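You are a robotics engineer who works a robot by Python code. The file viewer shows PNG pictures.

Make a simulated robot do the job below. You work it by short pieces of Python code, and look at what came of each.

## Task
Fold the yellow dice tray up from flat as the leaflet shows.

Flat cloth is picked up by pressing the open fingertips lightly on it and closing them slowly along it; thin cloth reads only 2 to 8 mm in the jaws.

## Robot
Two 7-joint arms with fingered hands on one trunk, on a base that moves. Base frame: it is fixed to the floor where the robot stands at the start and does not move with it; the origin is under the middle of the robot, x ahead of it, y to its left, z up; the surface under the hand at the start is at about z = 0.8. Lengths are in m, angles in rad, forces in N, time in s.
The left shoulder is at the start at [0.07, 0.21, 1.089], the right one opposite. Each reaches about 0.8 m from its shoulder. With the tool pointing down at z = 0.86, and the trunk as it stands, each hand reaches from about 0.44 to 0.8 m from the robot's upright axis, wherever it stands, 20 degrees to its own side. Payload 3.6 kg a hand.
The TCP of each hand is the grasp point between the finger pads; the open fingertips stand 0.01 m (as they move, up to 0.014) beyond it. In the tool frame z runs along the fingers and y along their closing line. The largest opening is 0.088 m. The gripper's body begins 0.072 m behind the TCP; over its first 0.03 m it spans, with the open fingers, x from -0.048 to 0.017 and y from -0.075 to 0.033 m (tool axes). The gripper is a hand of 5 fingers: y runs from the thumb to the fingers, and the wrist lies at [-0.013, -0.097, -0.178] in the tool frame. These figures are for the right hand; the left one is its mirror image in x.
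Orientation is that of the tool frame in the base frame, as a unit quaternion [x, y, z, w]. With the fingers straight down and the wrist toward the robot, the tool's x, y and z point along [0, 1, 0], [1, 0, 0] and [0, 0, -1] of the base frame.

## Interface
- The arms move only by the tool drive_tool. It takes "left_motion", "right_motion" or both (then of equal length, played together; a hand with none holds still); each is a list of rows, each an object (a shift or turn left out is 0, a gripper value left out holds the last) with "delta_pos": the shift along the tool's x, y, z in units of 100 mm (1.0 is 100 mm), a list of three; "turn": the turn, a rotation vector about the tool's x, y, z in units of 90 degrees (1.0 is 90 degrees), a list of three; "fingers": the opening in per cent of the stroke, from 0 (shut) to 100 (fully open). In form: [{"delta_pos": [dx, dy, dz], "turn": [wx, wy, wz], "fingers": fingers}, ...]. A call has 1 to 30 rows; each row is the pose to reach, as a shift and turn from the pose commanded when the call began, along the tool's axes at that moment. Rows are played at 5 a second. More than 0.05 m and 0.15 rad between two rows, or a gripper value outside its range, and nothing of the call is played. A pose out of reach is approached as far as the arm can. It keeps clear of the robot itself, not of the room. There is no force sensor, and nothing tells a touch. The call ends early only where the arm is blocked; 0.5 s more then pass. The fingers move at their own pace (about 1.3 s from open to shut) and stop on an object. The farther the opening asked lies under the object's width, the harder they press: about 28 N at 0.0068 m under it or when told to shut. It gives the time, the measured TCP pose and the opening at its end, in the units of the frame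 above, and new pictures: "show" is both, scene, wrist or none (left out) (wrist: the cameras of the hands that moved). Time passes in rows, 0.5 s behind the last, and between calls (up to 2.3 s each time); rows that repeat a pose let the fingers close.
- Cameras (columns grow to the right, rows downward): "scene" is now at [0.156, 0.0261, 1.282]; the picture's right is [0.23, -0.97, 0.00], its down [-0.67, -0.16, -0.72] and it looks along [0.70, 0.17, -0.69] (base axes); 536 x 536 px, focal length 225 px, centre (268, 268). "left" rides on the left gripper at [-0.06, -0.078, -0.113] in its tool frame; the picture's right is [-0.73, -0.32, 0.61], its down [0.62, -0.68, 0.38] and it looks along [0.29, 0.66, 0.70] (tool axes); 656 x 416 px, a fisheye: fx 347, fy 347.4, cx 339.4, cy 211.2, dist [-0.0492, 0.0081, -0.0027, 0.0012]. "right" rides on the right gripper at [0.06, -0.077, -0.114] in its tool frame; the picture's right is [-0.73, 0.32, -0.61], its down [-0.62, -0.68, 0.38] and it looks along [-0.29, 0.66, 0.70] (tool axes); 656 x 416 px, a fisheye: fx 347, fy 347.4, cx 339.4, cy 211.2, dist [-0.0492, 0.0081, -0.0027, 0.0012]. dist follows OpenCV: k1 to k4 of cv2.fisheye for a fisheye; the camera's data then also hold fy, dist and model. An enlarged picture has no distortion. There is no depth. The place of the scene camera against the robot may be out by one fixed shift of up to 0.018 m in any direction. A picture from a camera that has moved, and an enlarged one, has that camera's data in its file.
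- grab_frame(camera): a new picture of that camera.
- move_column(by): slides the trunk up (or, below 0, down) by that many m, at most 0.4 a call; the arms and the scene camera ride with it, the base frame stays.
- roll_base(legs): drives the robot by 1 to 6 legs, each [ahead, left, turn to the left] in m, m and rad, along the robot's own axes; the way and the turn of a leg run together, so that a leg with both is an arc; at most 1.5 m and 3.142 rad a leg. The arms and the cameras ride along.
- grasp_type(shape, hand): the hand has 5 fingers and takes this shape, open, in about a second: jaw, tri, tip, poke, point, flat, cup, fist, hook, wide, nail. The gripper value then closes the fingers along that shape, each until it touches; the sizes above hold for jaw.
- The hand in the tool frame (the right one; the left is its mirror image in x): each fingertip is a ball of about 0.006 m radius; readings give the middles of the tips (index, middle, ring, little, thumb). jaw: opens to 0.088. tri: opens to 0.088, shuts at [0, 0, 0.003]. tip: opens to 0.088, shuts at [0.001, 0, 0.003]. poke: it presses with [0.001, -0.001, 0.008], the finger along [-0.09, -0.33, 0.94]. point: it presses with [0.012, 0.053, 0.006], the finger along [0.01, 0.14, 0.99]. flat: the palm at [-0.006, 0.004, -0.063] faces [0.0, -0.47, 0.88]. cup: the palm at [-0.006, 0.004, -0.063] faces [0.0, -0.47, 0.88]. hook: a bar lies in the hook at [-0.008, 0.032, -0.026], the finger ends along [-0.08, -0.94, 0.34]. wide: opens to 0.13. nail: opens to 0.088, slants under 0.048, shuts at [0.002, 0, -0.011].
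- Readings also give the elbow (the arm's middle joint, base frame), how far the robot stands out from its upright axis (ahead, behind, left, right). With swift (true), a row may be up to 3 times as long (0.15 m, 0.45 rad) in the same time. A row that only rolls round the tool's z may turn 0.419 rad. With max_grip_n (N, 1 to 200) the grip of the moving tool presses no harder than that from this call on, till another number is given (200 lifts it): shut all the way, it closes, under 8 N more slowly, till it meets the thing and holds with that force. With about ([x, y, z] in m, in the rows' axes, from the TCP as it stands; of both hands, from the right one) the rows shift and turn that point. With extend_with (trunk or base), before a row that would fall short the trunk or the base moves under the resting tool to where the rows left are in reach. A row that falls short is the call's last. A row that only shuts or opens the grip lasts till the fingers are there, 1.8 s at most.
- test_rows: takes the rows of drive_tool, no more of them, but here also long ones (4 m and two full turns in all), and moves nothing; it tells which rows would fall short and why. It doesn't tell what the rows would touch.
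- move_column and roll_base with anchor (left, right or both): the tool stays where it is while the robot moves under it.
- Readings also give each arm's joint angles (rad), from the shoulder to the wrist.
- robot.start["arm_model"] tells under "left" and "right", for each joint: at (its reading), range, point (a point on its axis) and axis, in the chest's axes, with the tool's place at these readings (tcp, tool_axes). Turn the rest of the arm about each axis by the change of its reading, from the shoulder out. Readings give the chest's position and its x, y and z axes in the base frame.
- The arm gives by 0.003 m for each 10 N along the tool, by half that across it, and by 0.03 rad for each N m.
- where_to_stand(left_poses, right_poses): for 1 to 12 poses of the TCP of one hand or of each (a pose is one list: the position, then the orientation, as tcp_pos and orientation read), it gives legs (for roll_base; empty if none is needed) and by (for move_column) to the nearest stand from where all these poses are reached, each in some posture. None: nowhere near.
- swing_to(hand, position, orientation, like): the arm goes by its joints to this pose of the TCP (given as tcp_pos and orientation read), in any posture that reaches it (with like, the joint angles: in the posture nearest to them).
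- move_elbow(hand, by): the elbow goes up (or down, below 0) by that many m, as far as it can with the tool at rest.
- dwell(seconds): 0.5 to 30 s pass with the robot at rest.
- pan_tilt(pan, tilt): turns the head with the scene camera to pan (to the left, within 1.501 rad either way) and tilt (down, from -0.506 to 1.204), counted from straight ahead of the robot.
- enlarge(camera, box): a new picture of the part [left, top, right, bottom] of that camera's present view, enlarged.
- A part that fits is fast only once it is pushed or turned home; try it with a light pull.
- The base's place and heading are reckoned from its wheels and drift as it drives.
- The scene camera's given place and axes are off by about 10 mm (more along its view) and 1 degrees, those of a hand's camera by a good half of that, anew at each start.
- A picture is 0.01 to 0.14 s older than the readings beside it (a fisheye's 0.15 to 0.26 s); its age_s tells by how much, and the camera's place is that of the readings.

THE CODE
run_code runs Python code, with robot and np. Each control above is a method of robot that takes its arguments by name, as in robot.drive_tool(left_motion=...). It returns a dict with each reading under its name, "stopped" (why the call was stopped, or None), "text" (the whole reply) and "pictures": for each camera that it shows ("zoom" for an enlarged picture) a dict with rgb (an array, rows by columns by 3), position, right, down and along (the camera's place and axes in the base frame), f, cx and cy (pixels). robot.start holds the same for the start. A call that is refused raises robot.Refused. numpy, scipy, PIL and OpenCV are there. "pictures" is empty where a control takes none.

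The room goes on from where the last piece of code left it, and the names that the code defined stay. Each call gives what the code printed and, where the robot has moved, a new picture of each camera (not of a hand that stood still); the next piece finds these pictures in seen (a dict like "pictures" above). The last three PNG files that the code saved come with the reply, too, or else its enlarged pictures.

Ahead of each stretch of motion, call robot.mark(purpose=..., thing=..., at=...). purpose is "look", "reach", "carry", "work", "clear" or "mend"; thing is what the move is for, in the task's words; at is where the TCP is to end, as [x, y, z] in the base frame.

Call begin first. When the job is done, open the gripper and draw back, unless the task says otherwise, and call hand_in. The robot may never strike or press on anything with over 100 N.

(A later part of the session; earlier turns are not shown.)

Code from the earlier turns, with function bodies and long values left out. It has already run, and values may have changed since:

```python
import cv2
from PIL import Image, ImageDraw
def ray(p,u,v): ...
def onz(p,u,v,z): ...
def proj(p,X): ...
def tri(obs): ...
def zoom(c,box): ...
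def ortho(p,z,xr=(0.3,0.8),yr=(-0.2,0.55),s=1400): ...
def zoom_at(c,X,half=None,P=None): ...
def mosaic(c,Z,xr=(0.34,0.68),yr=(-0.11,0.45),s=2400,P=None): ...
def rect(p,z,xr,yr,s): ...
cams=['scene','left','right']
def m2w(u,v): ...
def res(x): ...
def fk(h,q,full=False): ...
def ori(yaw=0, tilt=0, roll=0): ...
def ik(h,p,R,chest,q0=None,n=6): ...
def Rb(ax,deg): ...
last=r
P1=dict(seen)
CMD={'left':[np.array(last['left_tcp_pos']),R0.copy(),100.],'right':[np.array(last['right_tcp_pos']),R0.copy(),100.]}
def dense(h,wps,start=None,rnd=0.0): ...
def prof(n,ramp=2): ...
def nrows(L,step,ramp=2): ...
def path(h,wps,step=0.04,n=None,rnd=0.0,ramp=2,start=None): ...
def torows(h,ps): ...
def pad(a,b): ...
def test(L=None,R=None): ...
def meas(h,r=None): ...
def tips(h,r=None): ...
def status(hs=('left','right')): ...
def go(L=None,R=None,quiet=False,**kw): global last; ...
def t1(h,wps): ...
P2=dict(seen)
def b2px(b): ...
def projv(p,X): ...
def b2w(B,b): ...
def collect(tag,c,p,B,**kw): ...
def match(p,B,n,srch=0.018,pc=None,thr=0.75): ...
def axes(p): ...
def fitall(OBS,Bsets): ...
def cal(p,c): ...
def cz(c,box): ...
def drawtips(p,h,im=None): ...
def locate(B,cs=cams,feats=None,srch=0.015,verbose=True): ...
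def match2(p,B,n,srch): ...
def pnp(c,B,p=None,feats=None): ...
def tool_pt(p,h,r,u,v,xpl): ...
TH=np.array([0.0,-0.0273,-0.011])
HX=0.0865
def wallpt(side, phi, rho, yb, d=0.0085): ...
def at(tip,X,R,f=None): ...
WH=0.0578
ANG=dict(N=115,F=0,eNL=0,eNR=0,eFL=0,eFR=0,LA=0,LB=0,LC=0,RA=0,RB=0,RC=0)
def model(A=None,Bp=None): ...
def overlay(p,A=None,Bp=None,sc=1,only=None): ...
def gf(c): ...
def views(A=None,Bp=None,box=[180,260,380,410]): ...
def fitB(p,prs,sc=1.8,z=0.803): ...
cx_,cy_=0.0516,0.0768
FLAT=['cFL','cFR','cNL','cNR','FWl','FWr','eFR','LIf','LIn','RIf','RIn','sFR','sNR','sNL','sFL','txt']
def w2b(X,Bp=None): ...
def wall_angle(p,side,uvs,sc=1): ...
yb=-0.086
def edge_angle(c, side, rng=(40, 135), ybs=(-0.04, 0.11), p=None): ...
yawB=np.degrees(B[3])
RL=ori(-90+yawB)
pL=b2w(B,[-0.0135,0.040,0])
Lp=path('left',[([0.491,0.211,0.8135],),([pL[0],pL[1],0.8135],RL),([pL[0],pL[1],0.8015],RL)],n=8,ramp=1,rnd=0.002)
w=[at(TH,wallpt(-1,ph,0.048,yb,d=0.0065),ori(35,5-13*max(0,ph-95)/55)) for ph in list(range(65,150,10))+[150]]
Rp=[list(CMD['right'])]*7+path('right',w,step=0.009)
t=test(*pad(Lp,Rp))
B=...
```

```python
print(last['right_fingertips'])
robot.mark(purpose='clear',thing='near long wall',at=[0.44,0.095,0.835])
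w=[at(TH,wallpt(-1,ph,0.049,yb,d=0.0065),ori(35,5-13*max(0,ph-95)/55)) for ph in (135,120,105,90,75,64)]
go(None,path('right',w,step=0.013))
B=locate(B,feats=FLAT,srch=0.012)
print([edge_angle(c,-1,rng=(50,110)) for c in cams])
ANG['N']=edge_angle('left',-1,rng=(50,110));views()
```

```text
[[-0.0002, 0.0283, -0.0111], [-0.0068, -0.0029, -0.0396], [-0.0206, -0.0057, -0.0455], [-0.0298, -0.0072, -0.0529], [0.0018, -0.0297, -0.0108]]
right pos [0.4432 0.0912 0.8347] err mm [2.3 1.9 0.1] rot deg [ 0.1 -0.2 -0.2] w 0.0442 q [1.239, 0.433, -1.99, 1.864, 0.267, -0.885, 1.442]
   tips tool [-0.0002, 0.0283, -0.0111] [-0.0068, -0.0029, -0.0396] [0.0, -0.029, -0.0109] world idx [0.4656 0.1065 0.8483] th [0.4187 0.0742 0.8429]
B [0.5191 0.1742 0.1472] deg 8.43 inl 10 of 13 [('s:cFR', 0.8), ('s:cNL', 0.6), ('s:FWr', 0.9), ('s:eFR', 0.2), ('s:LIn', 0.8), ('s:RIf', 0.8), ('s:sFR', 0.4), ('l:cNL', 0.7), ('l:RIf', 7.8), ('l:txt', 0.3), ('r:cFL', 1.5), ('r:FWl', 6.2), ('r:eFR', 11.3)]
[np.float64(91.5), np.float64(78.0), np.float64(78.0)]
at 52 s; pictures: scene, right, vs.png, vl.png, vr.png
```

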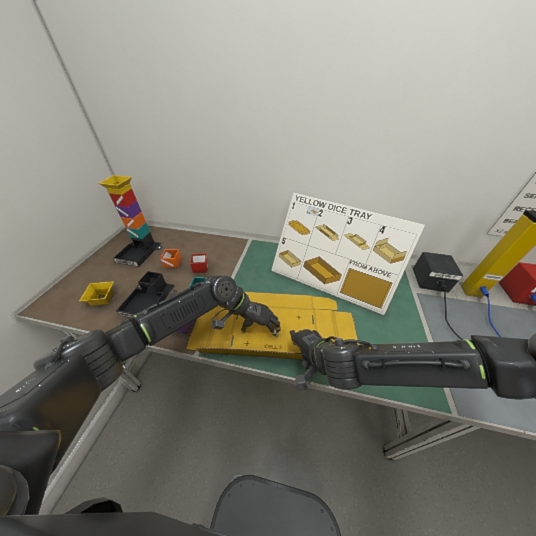

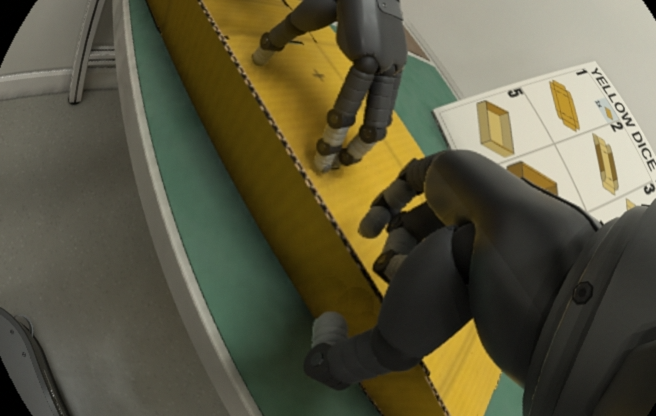

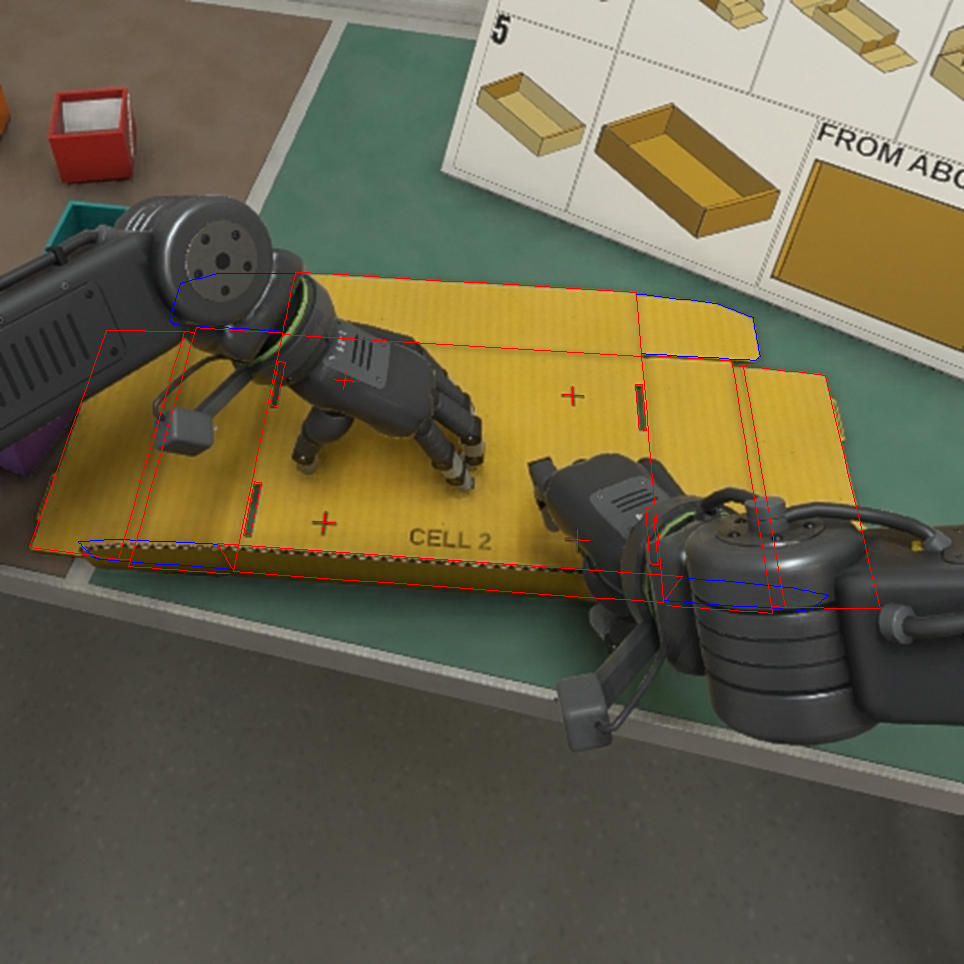

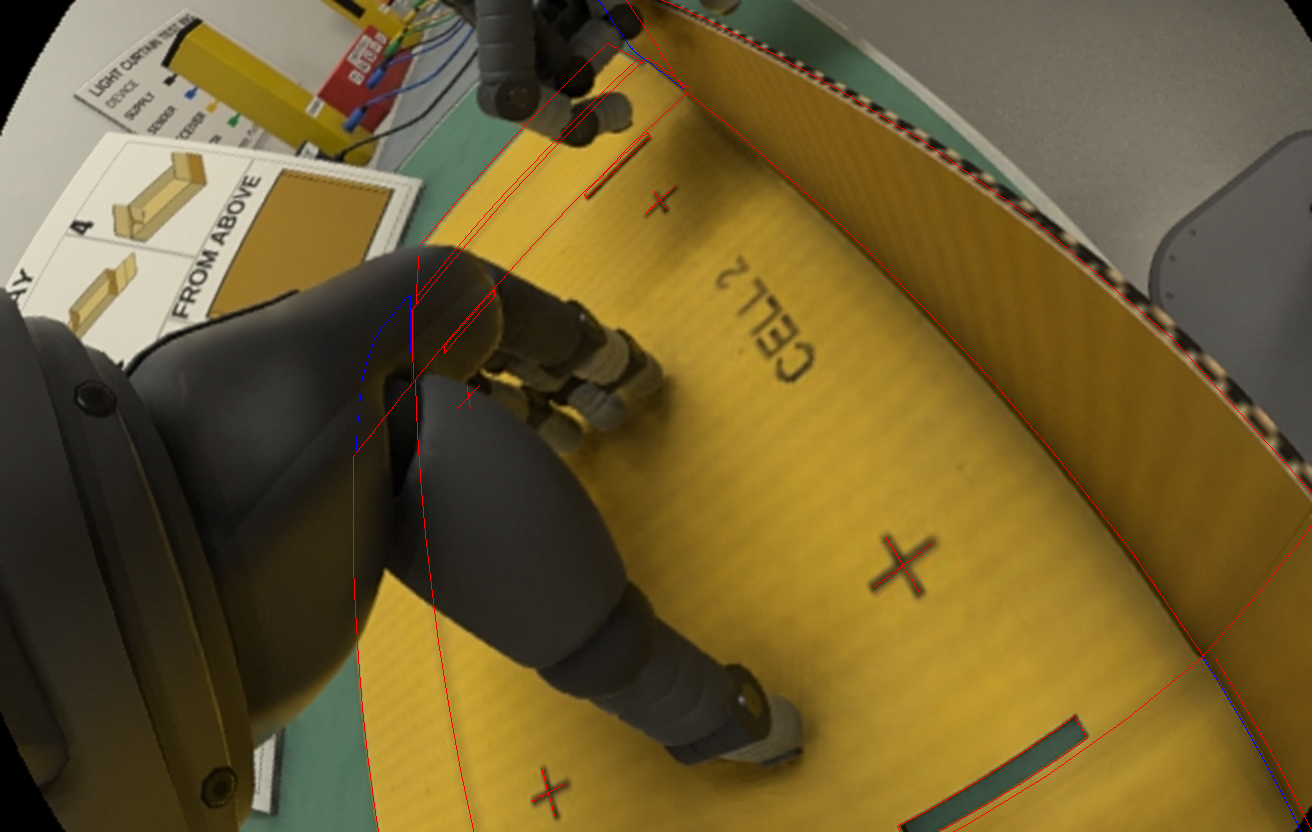

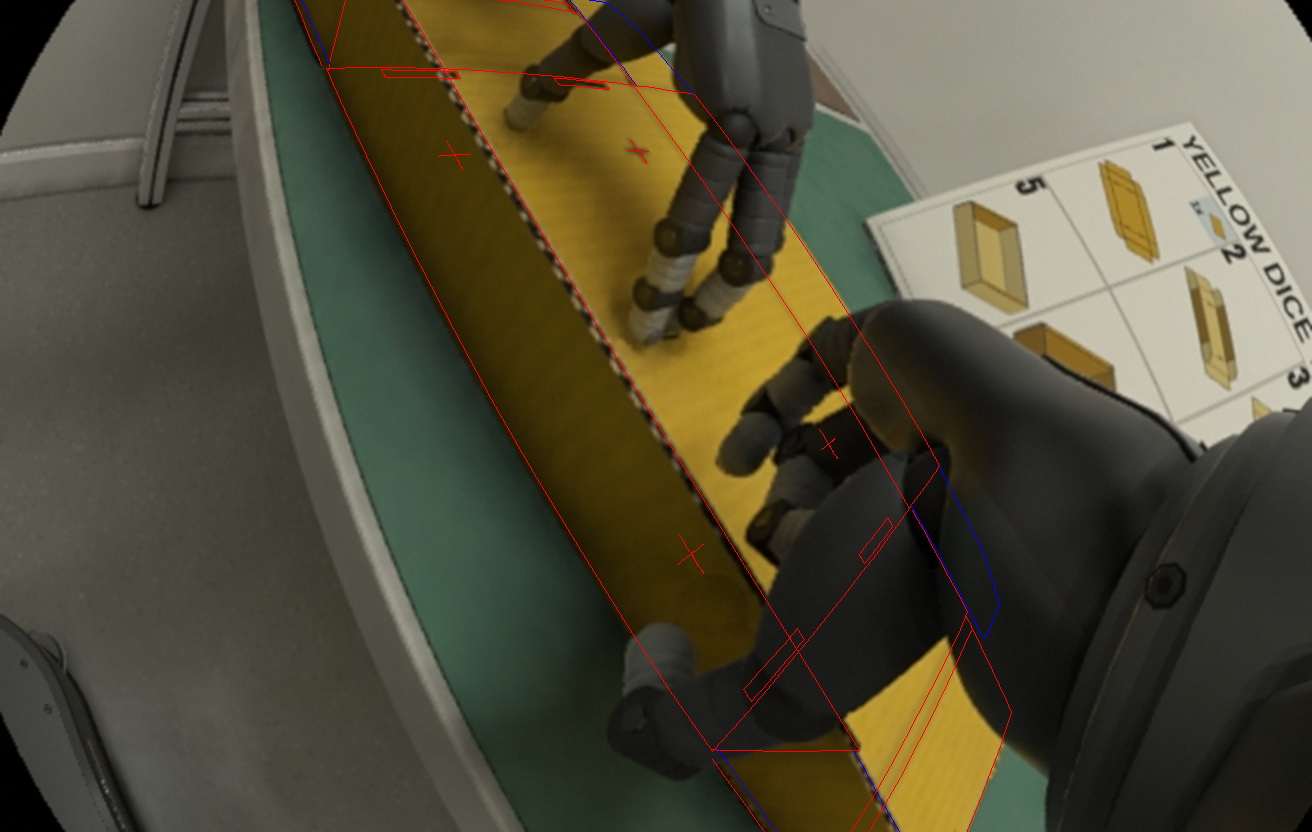

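```python
zl1=cz('left',[225,0,345,100]);zi=cz('right',[340,160,450,290])
a=drawtips(zl1,'right');b=drawtips(zi,'right')
im=Image.new('RGB',(1312,656));im.paste(a,(0,0));im.paste(b,(656,0));im.save('t.png')
X,e=tri([(cal(P2['scene'],'scene'),293.5,193.5),(cal(P1['right'],'right'),329,11)]);print('leaflet top left',X,e)
print('bottom left',onz(cal(P2['scene'],'scene'),272,271,0.80),'bottom right',onz(cal(P2['scene'],'scene'),385,316,0.80))
```

```text
leaflet top left [0.8368 0.1801 1.098 ] [np.float64(0.002119792210665071), np.float64(0.0021197922106651547)]
bottom left [0.7744 0.2332 0.8   ] bottom right [ 0.6507 -0.1693  0.8   ]
at 54 s; pictures: t.png
```

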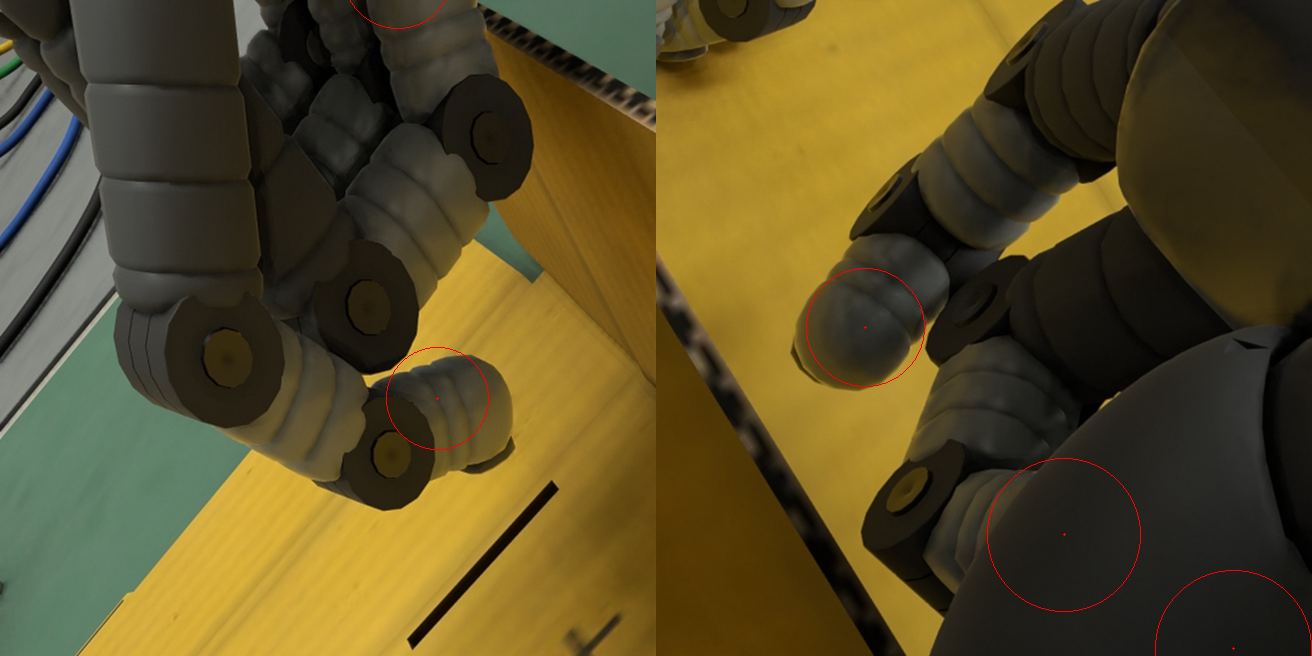

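```python
t,R=meas('right')
off=np.array([438-459,398-406.])
for nm,a,b in (('itip',(459,406),(857,330)),('iDIP',(392,454),(884,192)),('iPIP',(227,358),(1028,45)),('mPIP',(367,306),(975,302)),('mDIP',(491,137),(908,487)),('nail',(514,440),(795,355))):
    X,e=tri([(zl1,a[0]+off[0],a[1]+off[1]),(zi,b[0]-656+8,b[1]-2)]);print(nm,R.T@(X-t),np.round(e,4))
```

```text
itip [-0.0002  0.0282 -0.0111] [0. 0.]
iDIP [ 0.0057  0.0408 -0.0161] [0.0001 0.0001]
iPIP [ 0.0079  0.0483 -0.0358] [0.0001 0.0001]
mPIP [-0.0031  0.0278 -0.0249] [0. 0.]
mDIP [-0.0019  0.0036 -0.0255] [0. 0.]
nail [ 0.0017  0.0264 -0.0042] [0. 0.]
at 54 s; pictures: none, as the robot has not moved
```

```python
cx,cy=0.448,0.06
poses={'Lp0':('left',[0.425,0.18,0.838],ori(8,12)),'Lp1':('left',[cx-0.10,cy+0.02,0.835],ori(0,22)),
'Rh':('right',[cx+0.135,cy-0.075,0.805],ori(0,0)),'Rh2':('right',[cx+0.03,cy-0.075,0.83],ori(0,25)),
'Rear':('right',[cx-0.08,cy-0.16,0.865],ori(35,25)),'Rear2':('right',[cx+0.15,cy-0.16,0.865],ori(35,25)),
'Re0':('right',[cx-0.06,cy-0.22,0.805],ori(50,25)),'Re1':('right',[cx,cy-0.08,0.89],ori(80,10)),'Rr':('right',[cx,cy-0.217,0.87],ori(90,32)),'Rr2':('right',[cx,cy-0.122,0.83],ori(90,0)),
'Le0':('left',[cx-0.06,cy+0.22,0.805],ori(-50,25)),'Lr':('left',[cx,cy+0.217,0.87],ori(-90,32)),'Lh':('left',[cx,cy+0.05,0.805],ori(-90,0))}
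qn={h:np.array(last[h+'_joint angles']) for h in ('left','right')}
for ch in ([0,0.07,1.24],[-0.04,0.07,1.24],[-0.07,0.07,1.24],[-0.07,0.07,1.2],[-0.1,0.07,1.2]):
    s=''
    for k,(h,p,R) in poses.items():
        q,e,m,el=ik(h,np.array(p),R,np.array(ch),q0=qn[h])
        s+=' %s %.1f/%.2f'%(k,e,m)
    print(ch,s)
ps=[[np.array([0.47,0.21,0.89]),ori(-50,5),60],[np.array([0.425,0.18,0.88]),ori(8,12),50],[np.array(poses['Lp0'][1]),ori(8,12),50],[np.array([cx-0.095,cy+0.02,0.838]),ori(0,12),0],[np.array(poses['Lp1'][1]),ori(0,22),0]]
test(ps,None);
```

```text
[0, 0.07, 1.24]  Lp0 0.0/0.29 Lp1 0.0/0.44 Rh 0.0/0.57 Rh2 0.0/0.21 Rear 0.0/0.28 Rear2 0.0/0.76 Re0 0.0/0.02 Re1 0.0/0.56 Rr 0.0/0.34 Rr2 0.0/0.60 Le0 0.0/0.68 Lr 0.0/0.24 Lh 0.0/0.60
[-0.04, 0.07, 1.24]  Lp0 0.0/0.28 Lp1 0.0/0.45 Rh 0.0/0.60 Rh2 0.0/0.31 Rear 0.0/0.37 Rear2 0.0/0.89 Re0 0.0/0.00 Re1 0.0/0.60 Rr 0.0/0.24 Rr2 0.0/0.60 Le0 0.0/0.79 Lr 0.0/0.16 Lh 0.0/0.60
[-0.07, 0.07, 1.24]  Lp0 0.0/0.28 Lp1 0.0/0.44 Rh 0.0/0.64 Rh2 0.0/0.29 Rear 0.0/0.45 Rear2 0.0/0.86 Re0 0.0/0.91 Re1 0.0/0.33 Rr 0.0/0.13 Rr2 0.0/0.41 Le0 0.0/0.88 Lr 0.0/0.08 Lh 0.0/0.59
[-0.07, 0.07, 1.2]  Lp0 0.0/0.12 Lp1 0.0/0.36 Rh 0.0/0.61 Rh2 0.0/0.23 Rear 0.0/0.34 Rear2 0.0/0.70 Re0 0.7/0.00 Re1 0.0/0.57 Rr 0.0/0.19 Rr2 0.0/0.60 Le0 0.0/0.75 Lr 0.0/0.12 Lh 0.0/0.57
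[-0.1, 0.07, 1.2]  Lp0 0.0/0.14 Lp1 0.0/0.35 Rh 0.0/0.59 Rh2 0.0/0.28 Rear 0.0/0.43 Rear2 0.0/0.73 Re0 0.0/0.88 Re1 0.0/0.47 Rr 0.0/0.07 Rr2 0.0/0.53 Le0 0.0/0.85 Lr 0.0/0.02 Lh 0.0/0.53
every row is in reach
left fingertips at the last pose, as now bent (base frame): [[0.395, 0.076, 0.851], [0.395, 0.09, 0.85], [0.395, 0.104, 0.853], [0.386, 0.118, 0.867], [0.303, 0.081, 0.815]]
at 56 s; pictures: scene
```

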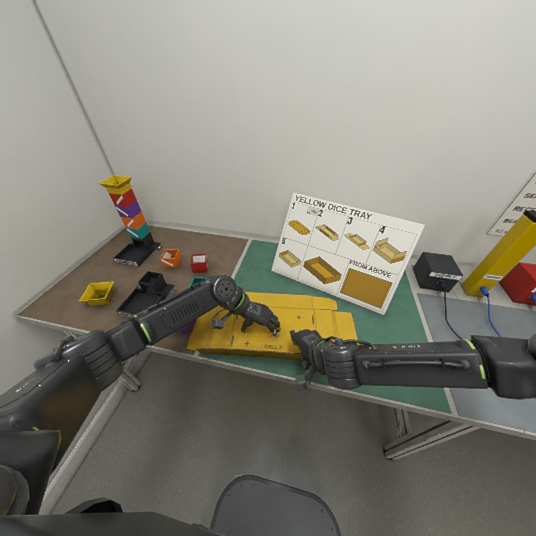

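```python
yawB=np.degrees(B[3]);ANG['N']=78
RP=ori(yawB,12)
def nearpt(rho,yb,phi=78): f=np.radians(phi);return b2w(B,[-HX-rho*np.cos(f),yb,-0.0015+rho*np.sin(f)])
pc=CMD['left'][0]
Lp=path('left',[([pc[0],pc[1],0.83],None,95),([0.475,0.20,0.885],ori(-45,4),70),(nearpt(0.088,0.0),ori(0,11),52),(nearpt(0.07,0.0),RP,48),(nearpt(0.039,0.0),RP,35)],n=24,rnd=0.008)
pr_=CMD['right'][0]
Rp=path('right',[(pr_+[0,0,0.045],),([0.53,0.0,0.90],ori(15,0)),([0.585,-0.025,0.875],ori(0,0))],n=16,rnd=0.012)
t=test(*pad(Lp,Rp))
if 'short' not in t['text']:
    robot.mark(purpose='reach',thing='near long wall, to draw the blank clear of the bins and tip up its far edge',at=[float(x) for x in Lp[-1][0]])
    go(Lp,Rp)
    last=robot.grasp_type(shape='hook',hand='right');CMD['right'][2]=100
    print(last['right_fingertips'],last['right_gripper_width'])
    B=locate(B,feats=FLAT,srch=0.01);views()
```

```text
every row is in reach
left fingertips at the last pose, as now bent (base frame): [[0.475, 0.163, 0.847], [0.473, 0.177, 0.846], [0.471, 0.191, 0.849], [0.463, 0.204, 0.864], [0.378, 0.154, 0.827]]
right fingertips at the last pose, as now bent (base frame): [[0.614, -0.024, 0.885], [0.583, -0.031, 0.913], [0.58, -0.045, 0.92], [0.579, -0.054, 0.926], [0.557, -0.024, 0.885]]
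left pos [0.4244 0.1608 0.837 ] err mm [-1.1  0.5 -2.6] rot deg [-0.2  0.3 -0.3] w 0.0294 q [-0.093, 0.227, -0.618, 2.077, -0.48, -1.267, 0.829]
   tips tool [-0.0054, 0.0214, 0.0028] [0.0092, 0.0203, 0.0042] [-0.0001, -0.022, 0.0023] world idx [0.4465 0.1585 0.8386] th [0.4036 0.1577 0.8303]
right pos [ 0.5861 -0.0225  0.8727] err mm [ 1.1  2.5 -2.3] rot deg [-0.1  0.2 -0.2] w 0.0442 q [1.381, 0.489, -1.904, 1.545, 0.684, -0.976, 1.484]
   tips tool [-0.0002, 0.0283, -0.0111] [-0.0068, -0.0029, -0.0396] [0.0, -0.029, -0.0109] world idx [ 0.6144 -0.0228  0.8837] th [ 0.5571 -0.0224  0.8837]
[[0.0065, 0.0272, -0.0131], [-0.0083, 0.0318, -0.0078], [-0.0234, 0.0275, -0.0111], [-0.039, 0.0205, -0.0228], [0.041, 0.0412, -0.034]] 0.0399
B [0.5191 0.1746 0.1478] deg 8.47 inl 24 of 24 [('s:cFL', 0.1), ('s:cFR', 0.4), ('s:cNL', 0.8), ('s:cNR', 0.3), ('s:FWl', 1.3), ('s:FWr', 0.7), ('s:LIf', 1.2), ('s:LIn', 0.5), ('s:RIf', 0.2), ('s:RIn', 0.8), ('s:sFR', 0.2), ('s:sNR', 1.5), ('s:sNL', 1.3), ('s:sFL', 0.5), ('l:cFR', 1.3), ('l:FWr', 0.3), ('l:sFR', 1.9), ('r:cFR', 0.5), ('r:cNR', 0.9), ('r:FWr', 0.7), ('r:eFR', 0.3), ('r:RIf', 0.6), ('r:sFR', 0.6), ('r:sNR', 0.7)]
at 66 s; pictures: scene, right, left, vs.png, vl.png, vr.png
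```

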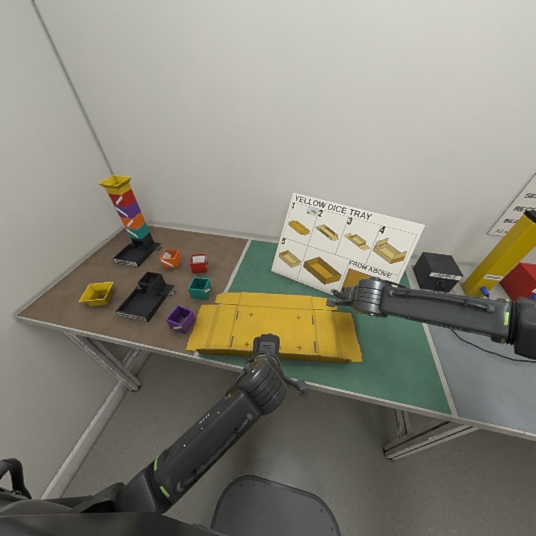

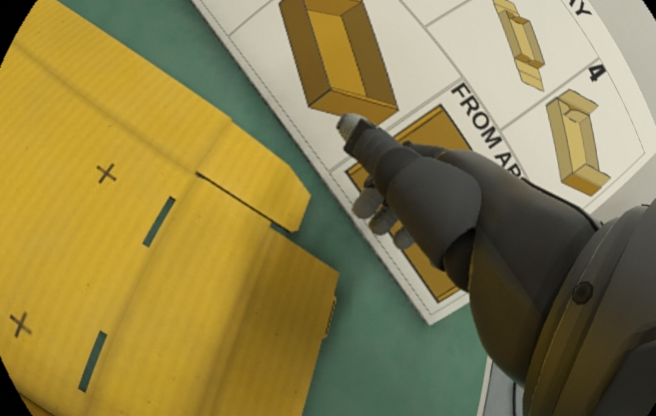

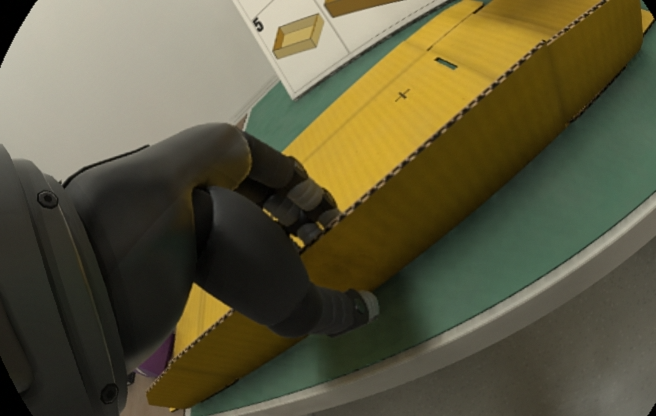

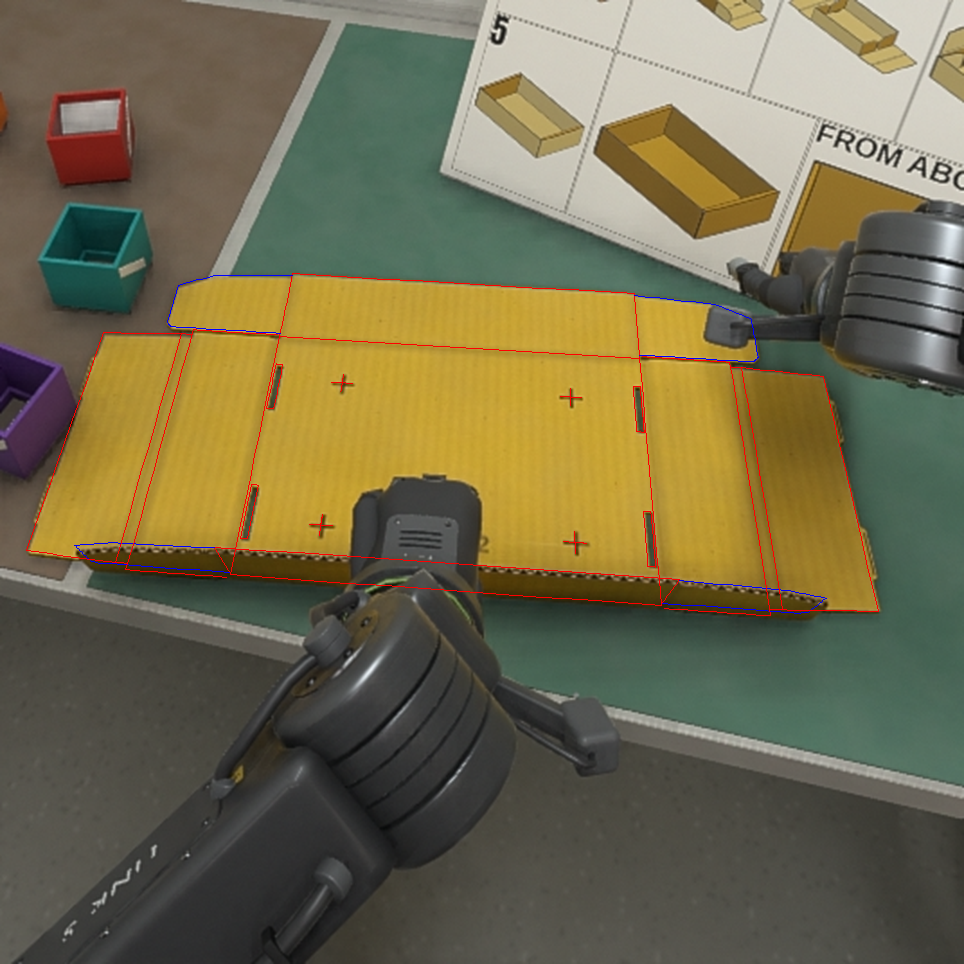

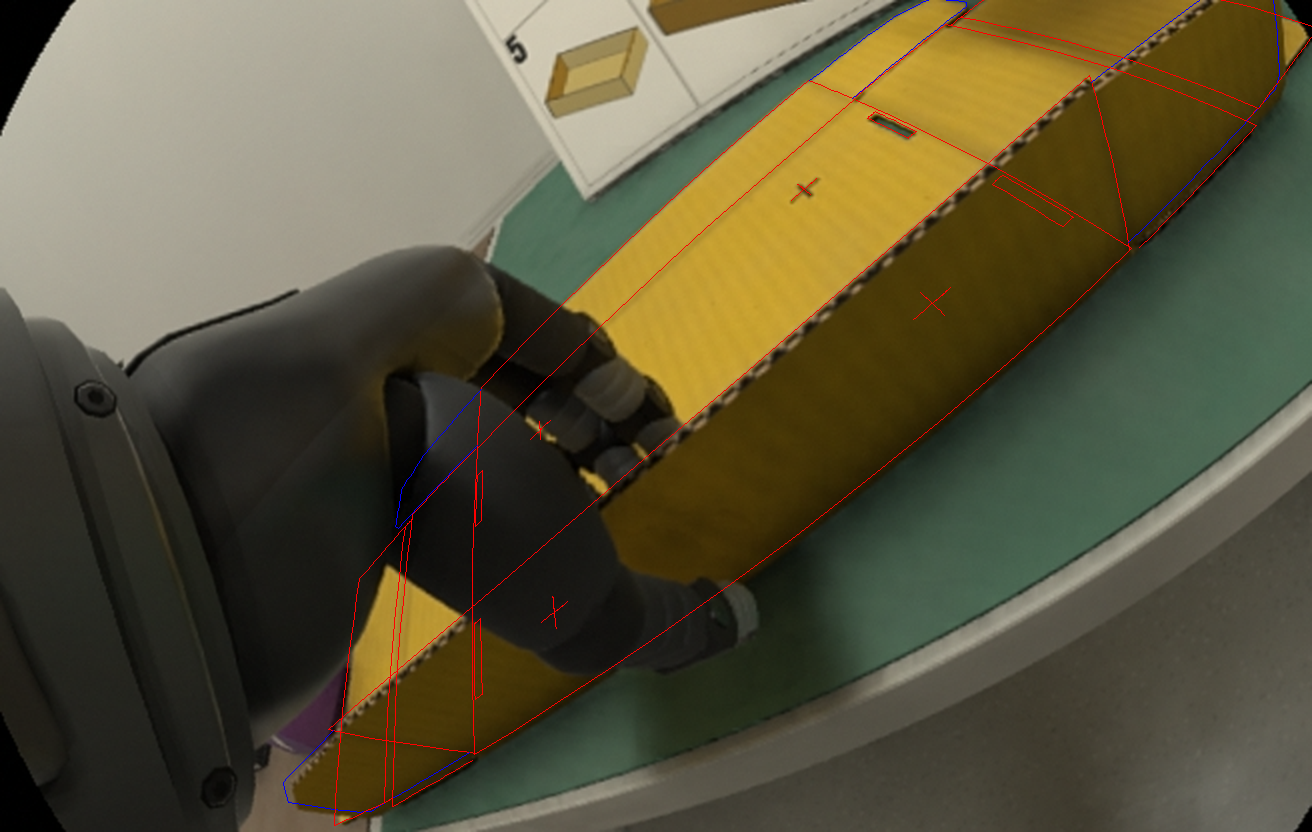

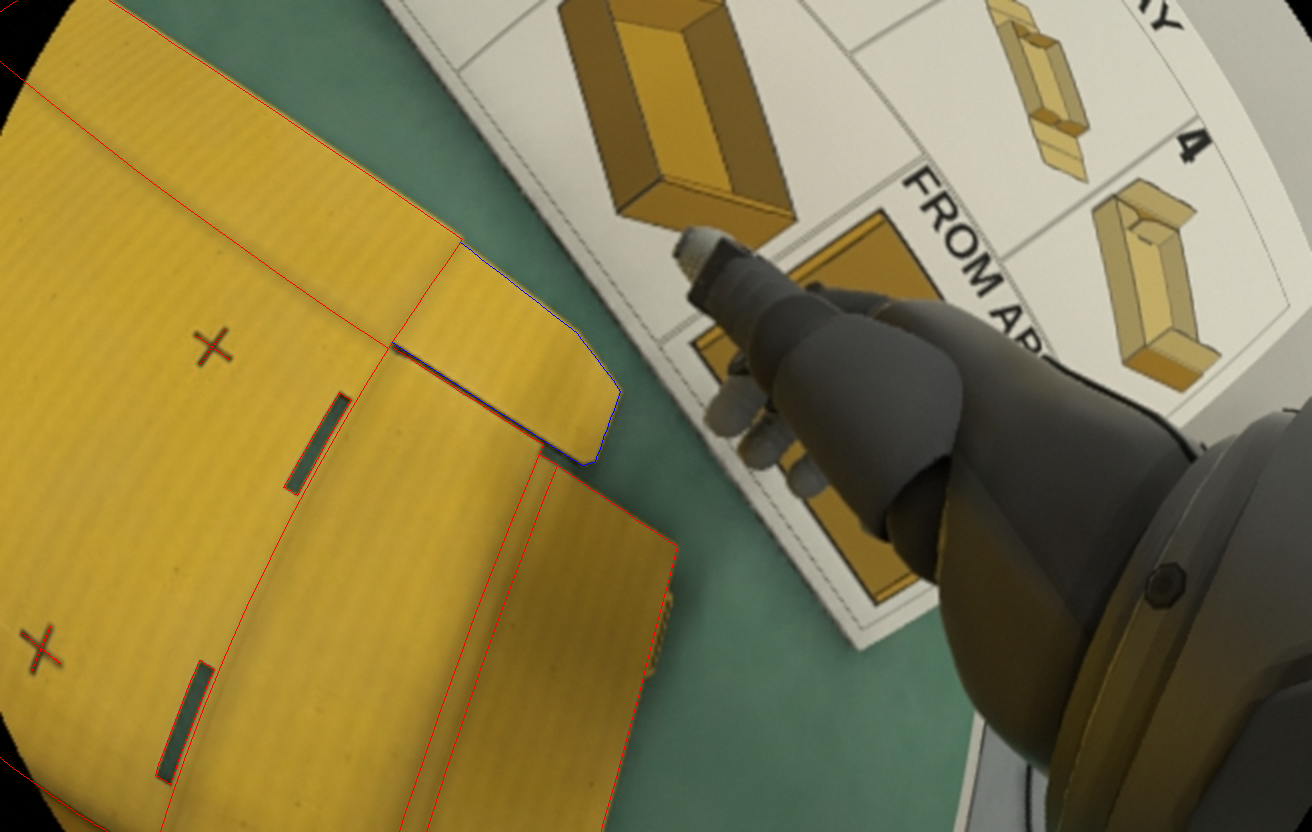

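```python
ps=cz('scene',[180,260,380,410])
obst=[onz(ps,u/1.8,v/1.8,0.80) for u,v in ((78,408),(22,476),(130,311),(55,304))];print(np.array(obst))
Bt=np.array([0.448,0.06,0.803,0.0])
def Bs(s): return B+(Bt-B)*s
for s in np.linspace(0,1,11):
    b=Bs(s);o=w2b(np.array(obst),b);E=b2w(b,np.array([[0.1385,-0.183,0],[0.127,-0.207,0],[0.144,-0.125,0]]))
    print(round(s,1),'bins',(o[:,1]-0.252).round(3)[[0,2]],o[[0,2],0].round(3),'leaflet',(0.6507+(E[:,1]+0.1693)*0.307-E[:,0]).round(3))
for h in CMD: CMD[h][0]=meas(h)[0].copy()
print(w2b(tips('left')))
```

```text
[[0.5026 0.4243 0.8   ]
 [0.4485 0.4366 0.8   ]
 [0.5862 0.424  0.8   ]
 [0.5802 0.4794 0.8   ]]
0.0 bins [-0.003 -0.015] [0.02  0.103] leaflet [0.024 0.024 0.045]
0.1 bins [ 0.008 -0.003] [0.025 0.108] leaflet [0.029 0.03  0.049]
0.2 bins [0.019 0.009] [0.03  0.113] leaflet [0.035 0.035 0.054]
0.3 bins [0.03  0.021] [0.034 0.117] leaflet [0.04  0.041 0.058]
0.4 bins [0.041 0.034] [0.038 0.121] leaflet [0.045 0.047 0.063]
0.5 bins [0.053 0.046] [0.042 0.125] leaflet [0.051 0.053 0.067]
0.6 bins [0.064 0.059] [0.045 0.128] leaflet [0.056 0.059 0.072]
0.7 bins [0.076 0.072] [0.048 0.131] leaflet [0.062 0.065 0.077]
0.8 bins [0.088 0.085] [0.05  0.134] leaflet [0.067 0.07  0.081]
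0.9 bins [0.1   0.099] [0.053 0.136] leaflet [0.073 0.076 0.086]
1.0 bins [0.112 0.112] [0.055 0.138] leaflet [0.078 0.083 0.091]
[[-0.0742 -0.0053  0.0356]
 [-0.0749  0.0093  0.034 ]
 [-0.075   0.0234  0.0384]
 [-0.0751  0.0357  0.0481]
 [-0.1168  0.0002  0.0273]]
at 66 s; pictures: 206_zoom.png
```

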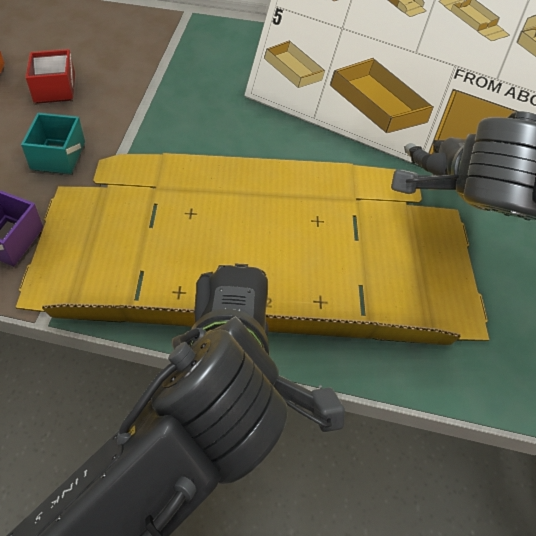

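```python
robot.mark(purpose='carry',thing='blank, by its near wall, clear of the bins and square at the table edge',at=[0.354,0.06,0.838])
p0=CMD['left'][0]+[0.0015,0,0];Rg=CMD['left'][1]
go([[p0,Rg,15],[p0,Rg,0],[p0,Rg,0],[p0,Rg,0]],None,max_grip_n=20)
pb=w2b(p0);Bold=B.copy()
def carry(s):
    b=Bold+(Bt-Bold)*s;return (b2w(b,pb)+[0,0,0.0005*min(1,s*5)],Rb('z',np.degrees(b[3]-Bold[3]))@Rg,0)
Lp=path('left',[carry(s) for s in np.linspace(0.1,1,10)],n=14,ramp=3)
t=test(Lp,None)
if 'short' not in t['text']:
    go(Lp,None);print(last['left_fingertips'])
    B=locate(Bt,feats=FLAT,srch=0.015);views(box=[220,280,420,430])
```

```text
left pos [0.4271 0.161  0.8365] err mm [ 1.2  0.2 -0.5] rot deg [-0.2  0.3 -0.4] w 0.0002 q [-0.087, 0.225, -0.616, 2.073, -0.476, -1.267, 0.826]
   tips tool [-0.0043, 0.0028, 0.0025] [0.0085, 0.0016, 0.003] [-0.0004, -0.0075, 0.0018] world idx [0.4309 0.1572 0.8346] th [0.4202 0.1596 0.8332]
every row is in reach
left fingertips at the last pose, as now bent (base frame): [[0.358, 0.055, 0.837], [0.357, 0.068, 0.837], [0.356, 0.084, 0.839], [0.351, 0.096, 0.85], [0.348, 0.059, 0.836]]
left pos [0.3535 0.0591 0.8408] err mm [-0.3 -0.9  3.3] rot deg [-0.1  0.4  0.1] w 0.0002 q [-0.19, 0.089, -0.86, 2.073, -0.71, -1.29, 0.827]
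   tips tool [-0.0054, 0.0039, 0.0032] [0.0103, 0.0023, 0.0029] [-0.0024, -0.0066, 0.0024] world idx [0.358  0.0537 0.8385] th [0.3475 0.0567 0.8371]
[[-0.0054, 0.0039, 0.0032], [0.0103, 0.0023, 0.0029], [0.0232, 0.0003, 0.0008], [0.0361, -0.0007, -0.0118], [-0.0024, -0.0066, 0.0024]]
B [0.4411 0.0528 0.0091] deg 0.52 inl 2 of 5 [('s:eFR', 0.7), ('s:LIf', 14.9), ('s:RIf', 7.9), ('l:LIf', 11.8), ('r:eFR', 0.2)]
at 71 s; pictures: scene, left, vs.png, vl.png, vr.png
```

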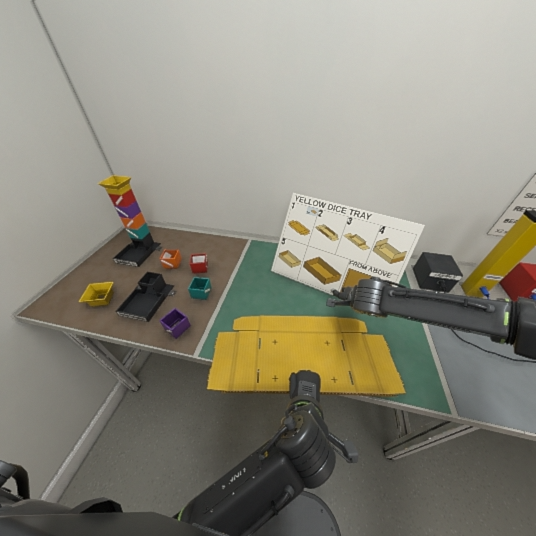

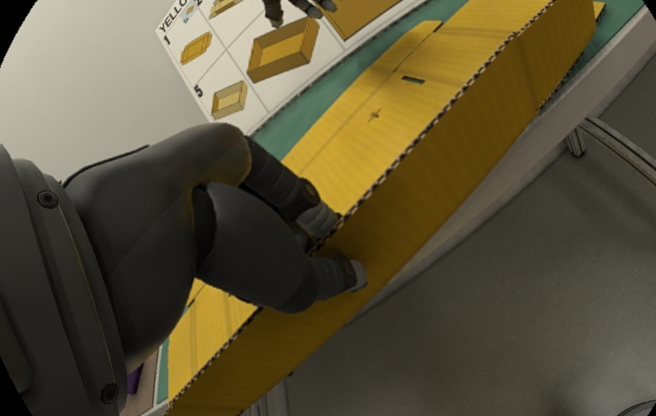

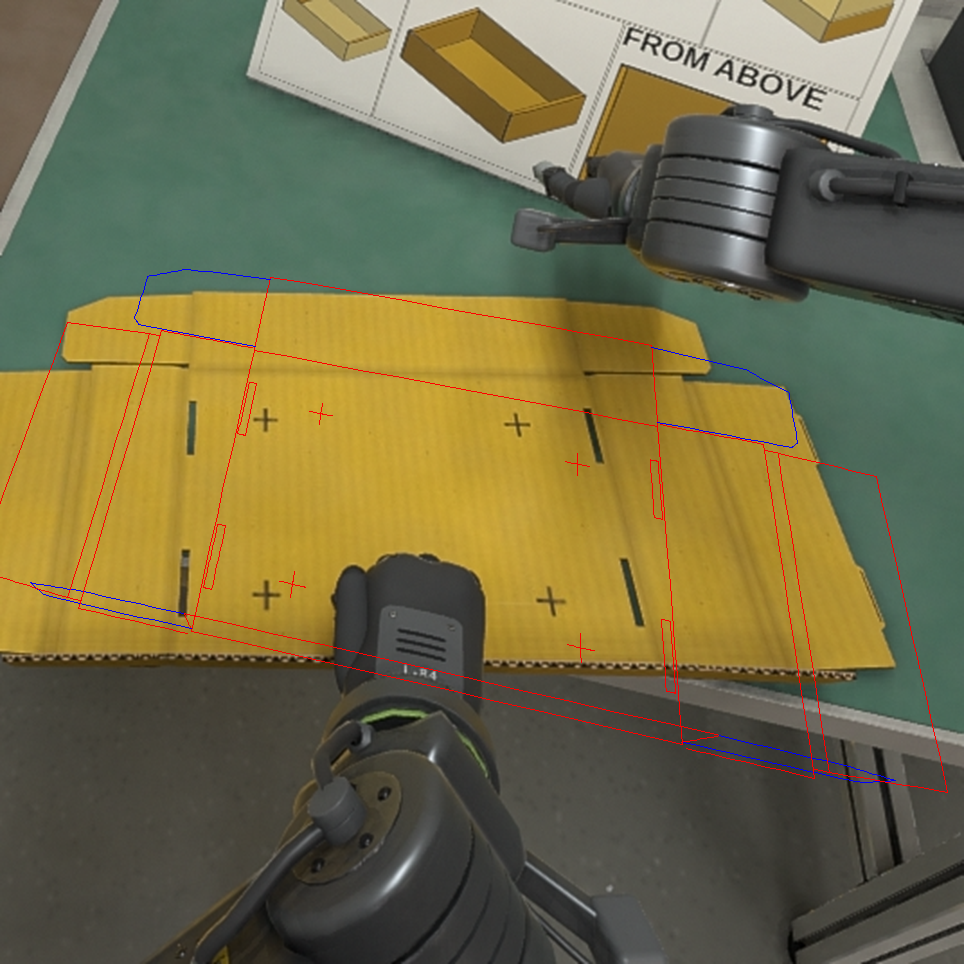

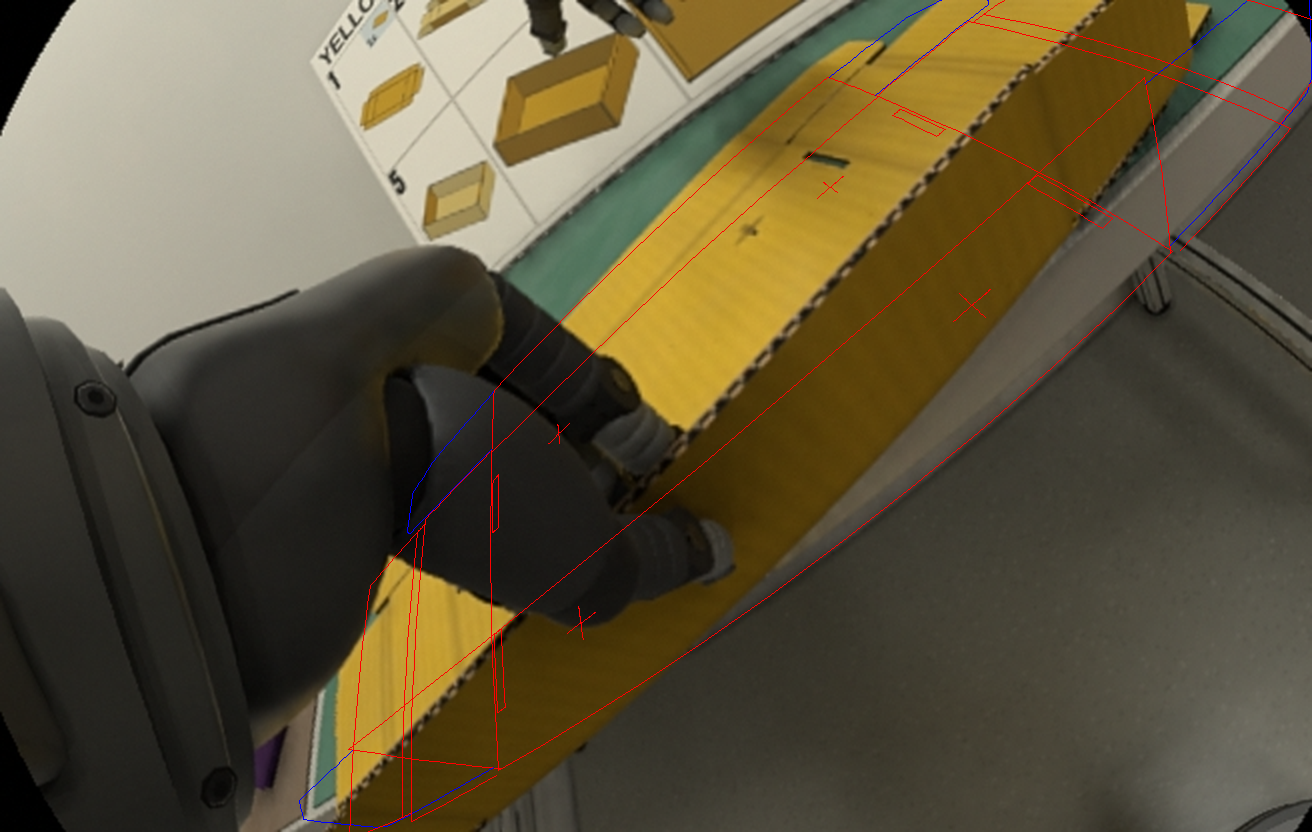

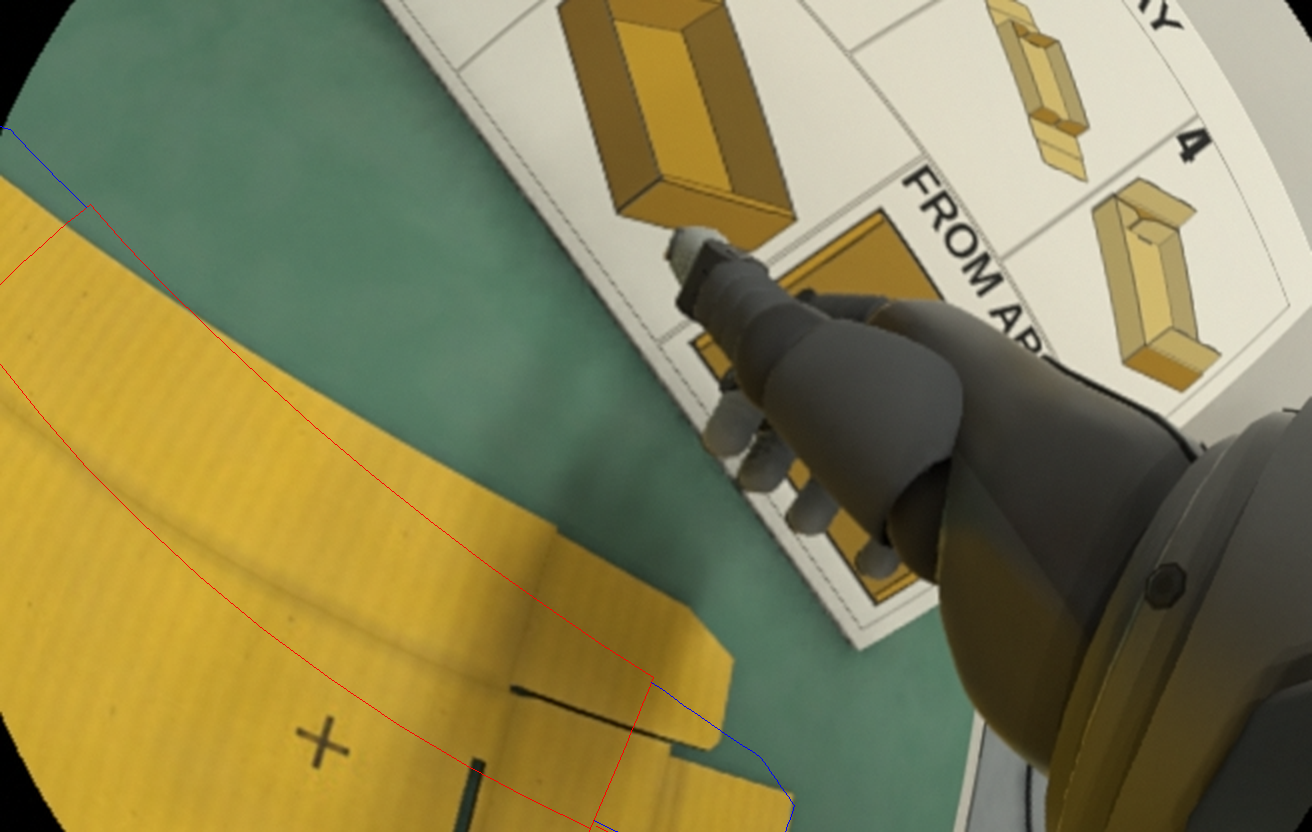

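```python
print(last['right_fingertips'],last['right_gripper_width'])
ps=cz('scene',[220,280,420,430])
B=fitB(ps,[((-cx_,cy_),(266,595)),((-cx_,-cy_),(551,601)),((cx_,-cy_),(517,425)),((cx_,cy_),(265,420))])
B=locate(B,feats=FLAT,srch=0.008)
for c in cams: pnp(c,B,feats=FLAT)
a=Image.fromarray(P1['scene']['rgb']).crop((150,245,230,345)).resize((560,700),Image.LANCZOS)
b=Image.fromarray(gf('scene')['rgb']).crop((150,245,230,345)).resize((560,700),Image.LANCZOS)
im=Image.new('RGB',(1120,700));im.paste(a,(0,0));im.paste(b,(560,0));im.save('t.png')
pb_=cz('scene',[150,270,230,350]);Image.fromarray(pb_['rgb']).save('a.png')
```

```text
[[0.0065, 0.0272, -0.0131], [-0.0092, 0.0304, -0.0082], [-0.0236, 0.0252, -0.0132], [-0.0393, 0.0184, -0.0262], [0.0424, 0.0409, -0.0348]] 0.0399
[0.4455 0.077  0.2015] 11.54562971391798 [-0.0005 -0.0002 -0.0004  0.0004  0.0006 -0.0001  0.0003 -0.0001]
B [0.446  0.0776 0.1978] deg 11.33 inl 20 of 23 [('s:cFL', 0.7), ('s:cFR', 0.3), ('s:cNL', 0.4), ('s:cNR', 0.9), ('s:FWl', 0.9), ('s:FWr', 3.6), ('s:eFR', 0.5), ('s:LIf', 0.3), ('s:LIn', 1.3), ('s:RIf', 0.7), ('s:RIn', 2.0), ('s:sFR', 0.8), ('s:sNR', 1.1), ('s:sNL', 0.8), ('s:sFL', 0.8), ('l:cFR', 0.3), ('l:eFR', 1.3), ('l:LIf', 3.5), ('l:sFR', 0.3), ('r:cFR', 1.2), ('r:FWr', 1.8), ('r:eFR', 0.7), ('r:RIf', 1.3)]
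scene [0.4451 0.0777 0.8052 0.1984] 15 [0.5 0.3 0.4 0.4 0.3 1.9 0.6 0.5 0.7 0.3 0.6 0.3 0.3 0.3 0.1]
left [0.4471 0.077  0.8022 0.2015] 4 [0.2 0.6 0.4 0.5]
right [0.4453 0.078  0.8035 0.1952] 4 [0.2 2.5 1.  0.3]
at 71 s; pictures: t.png, a.png
```

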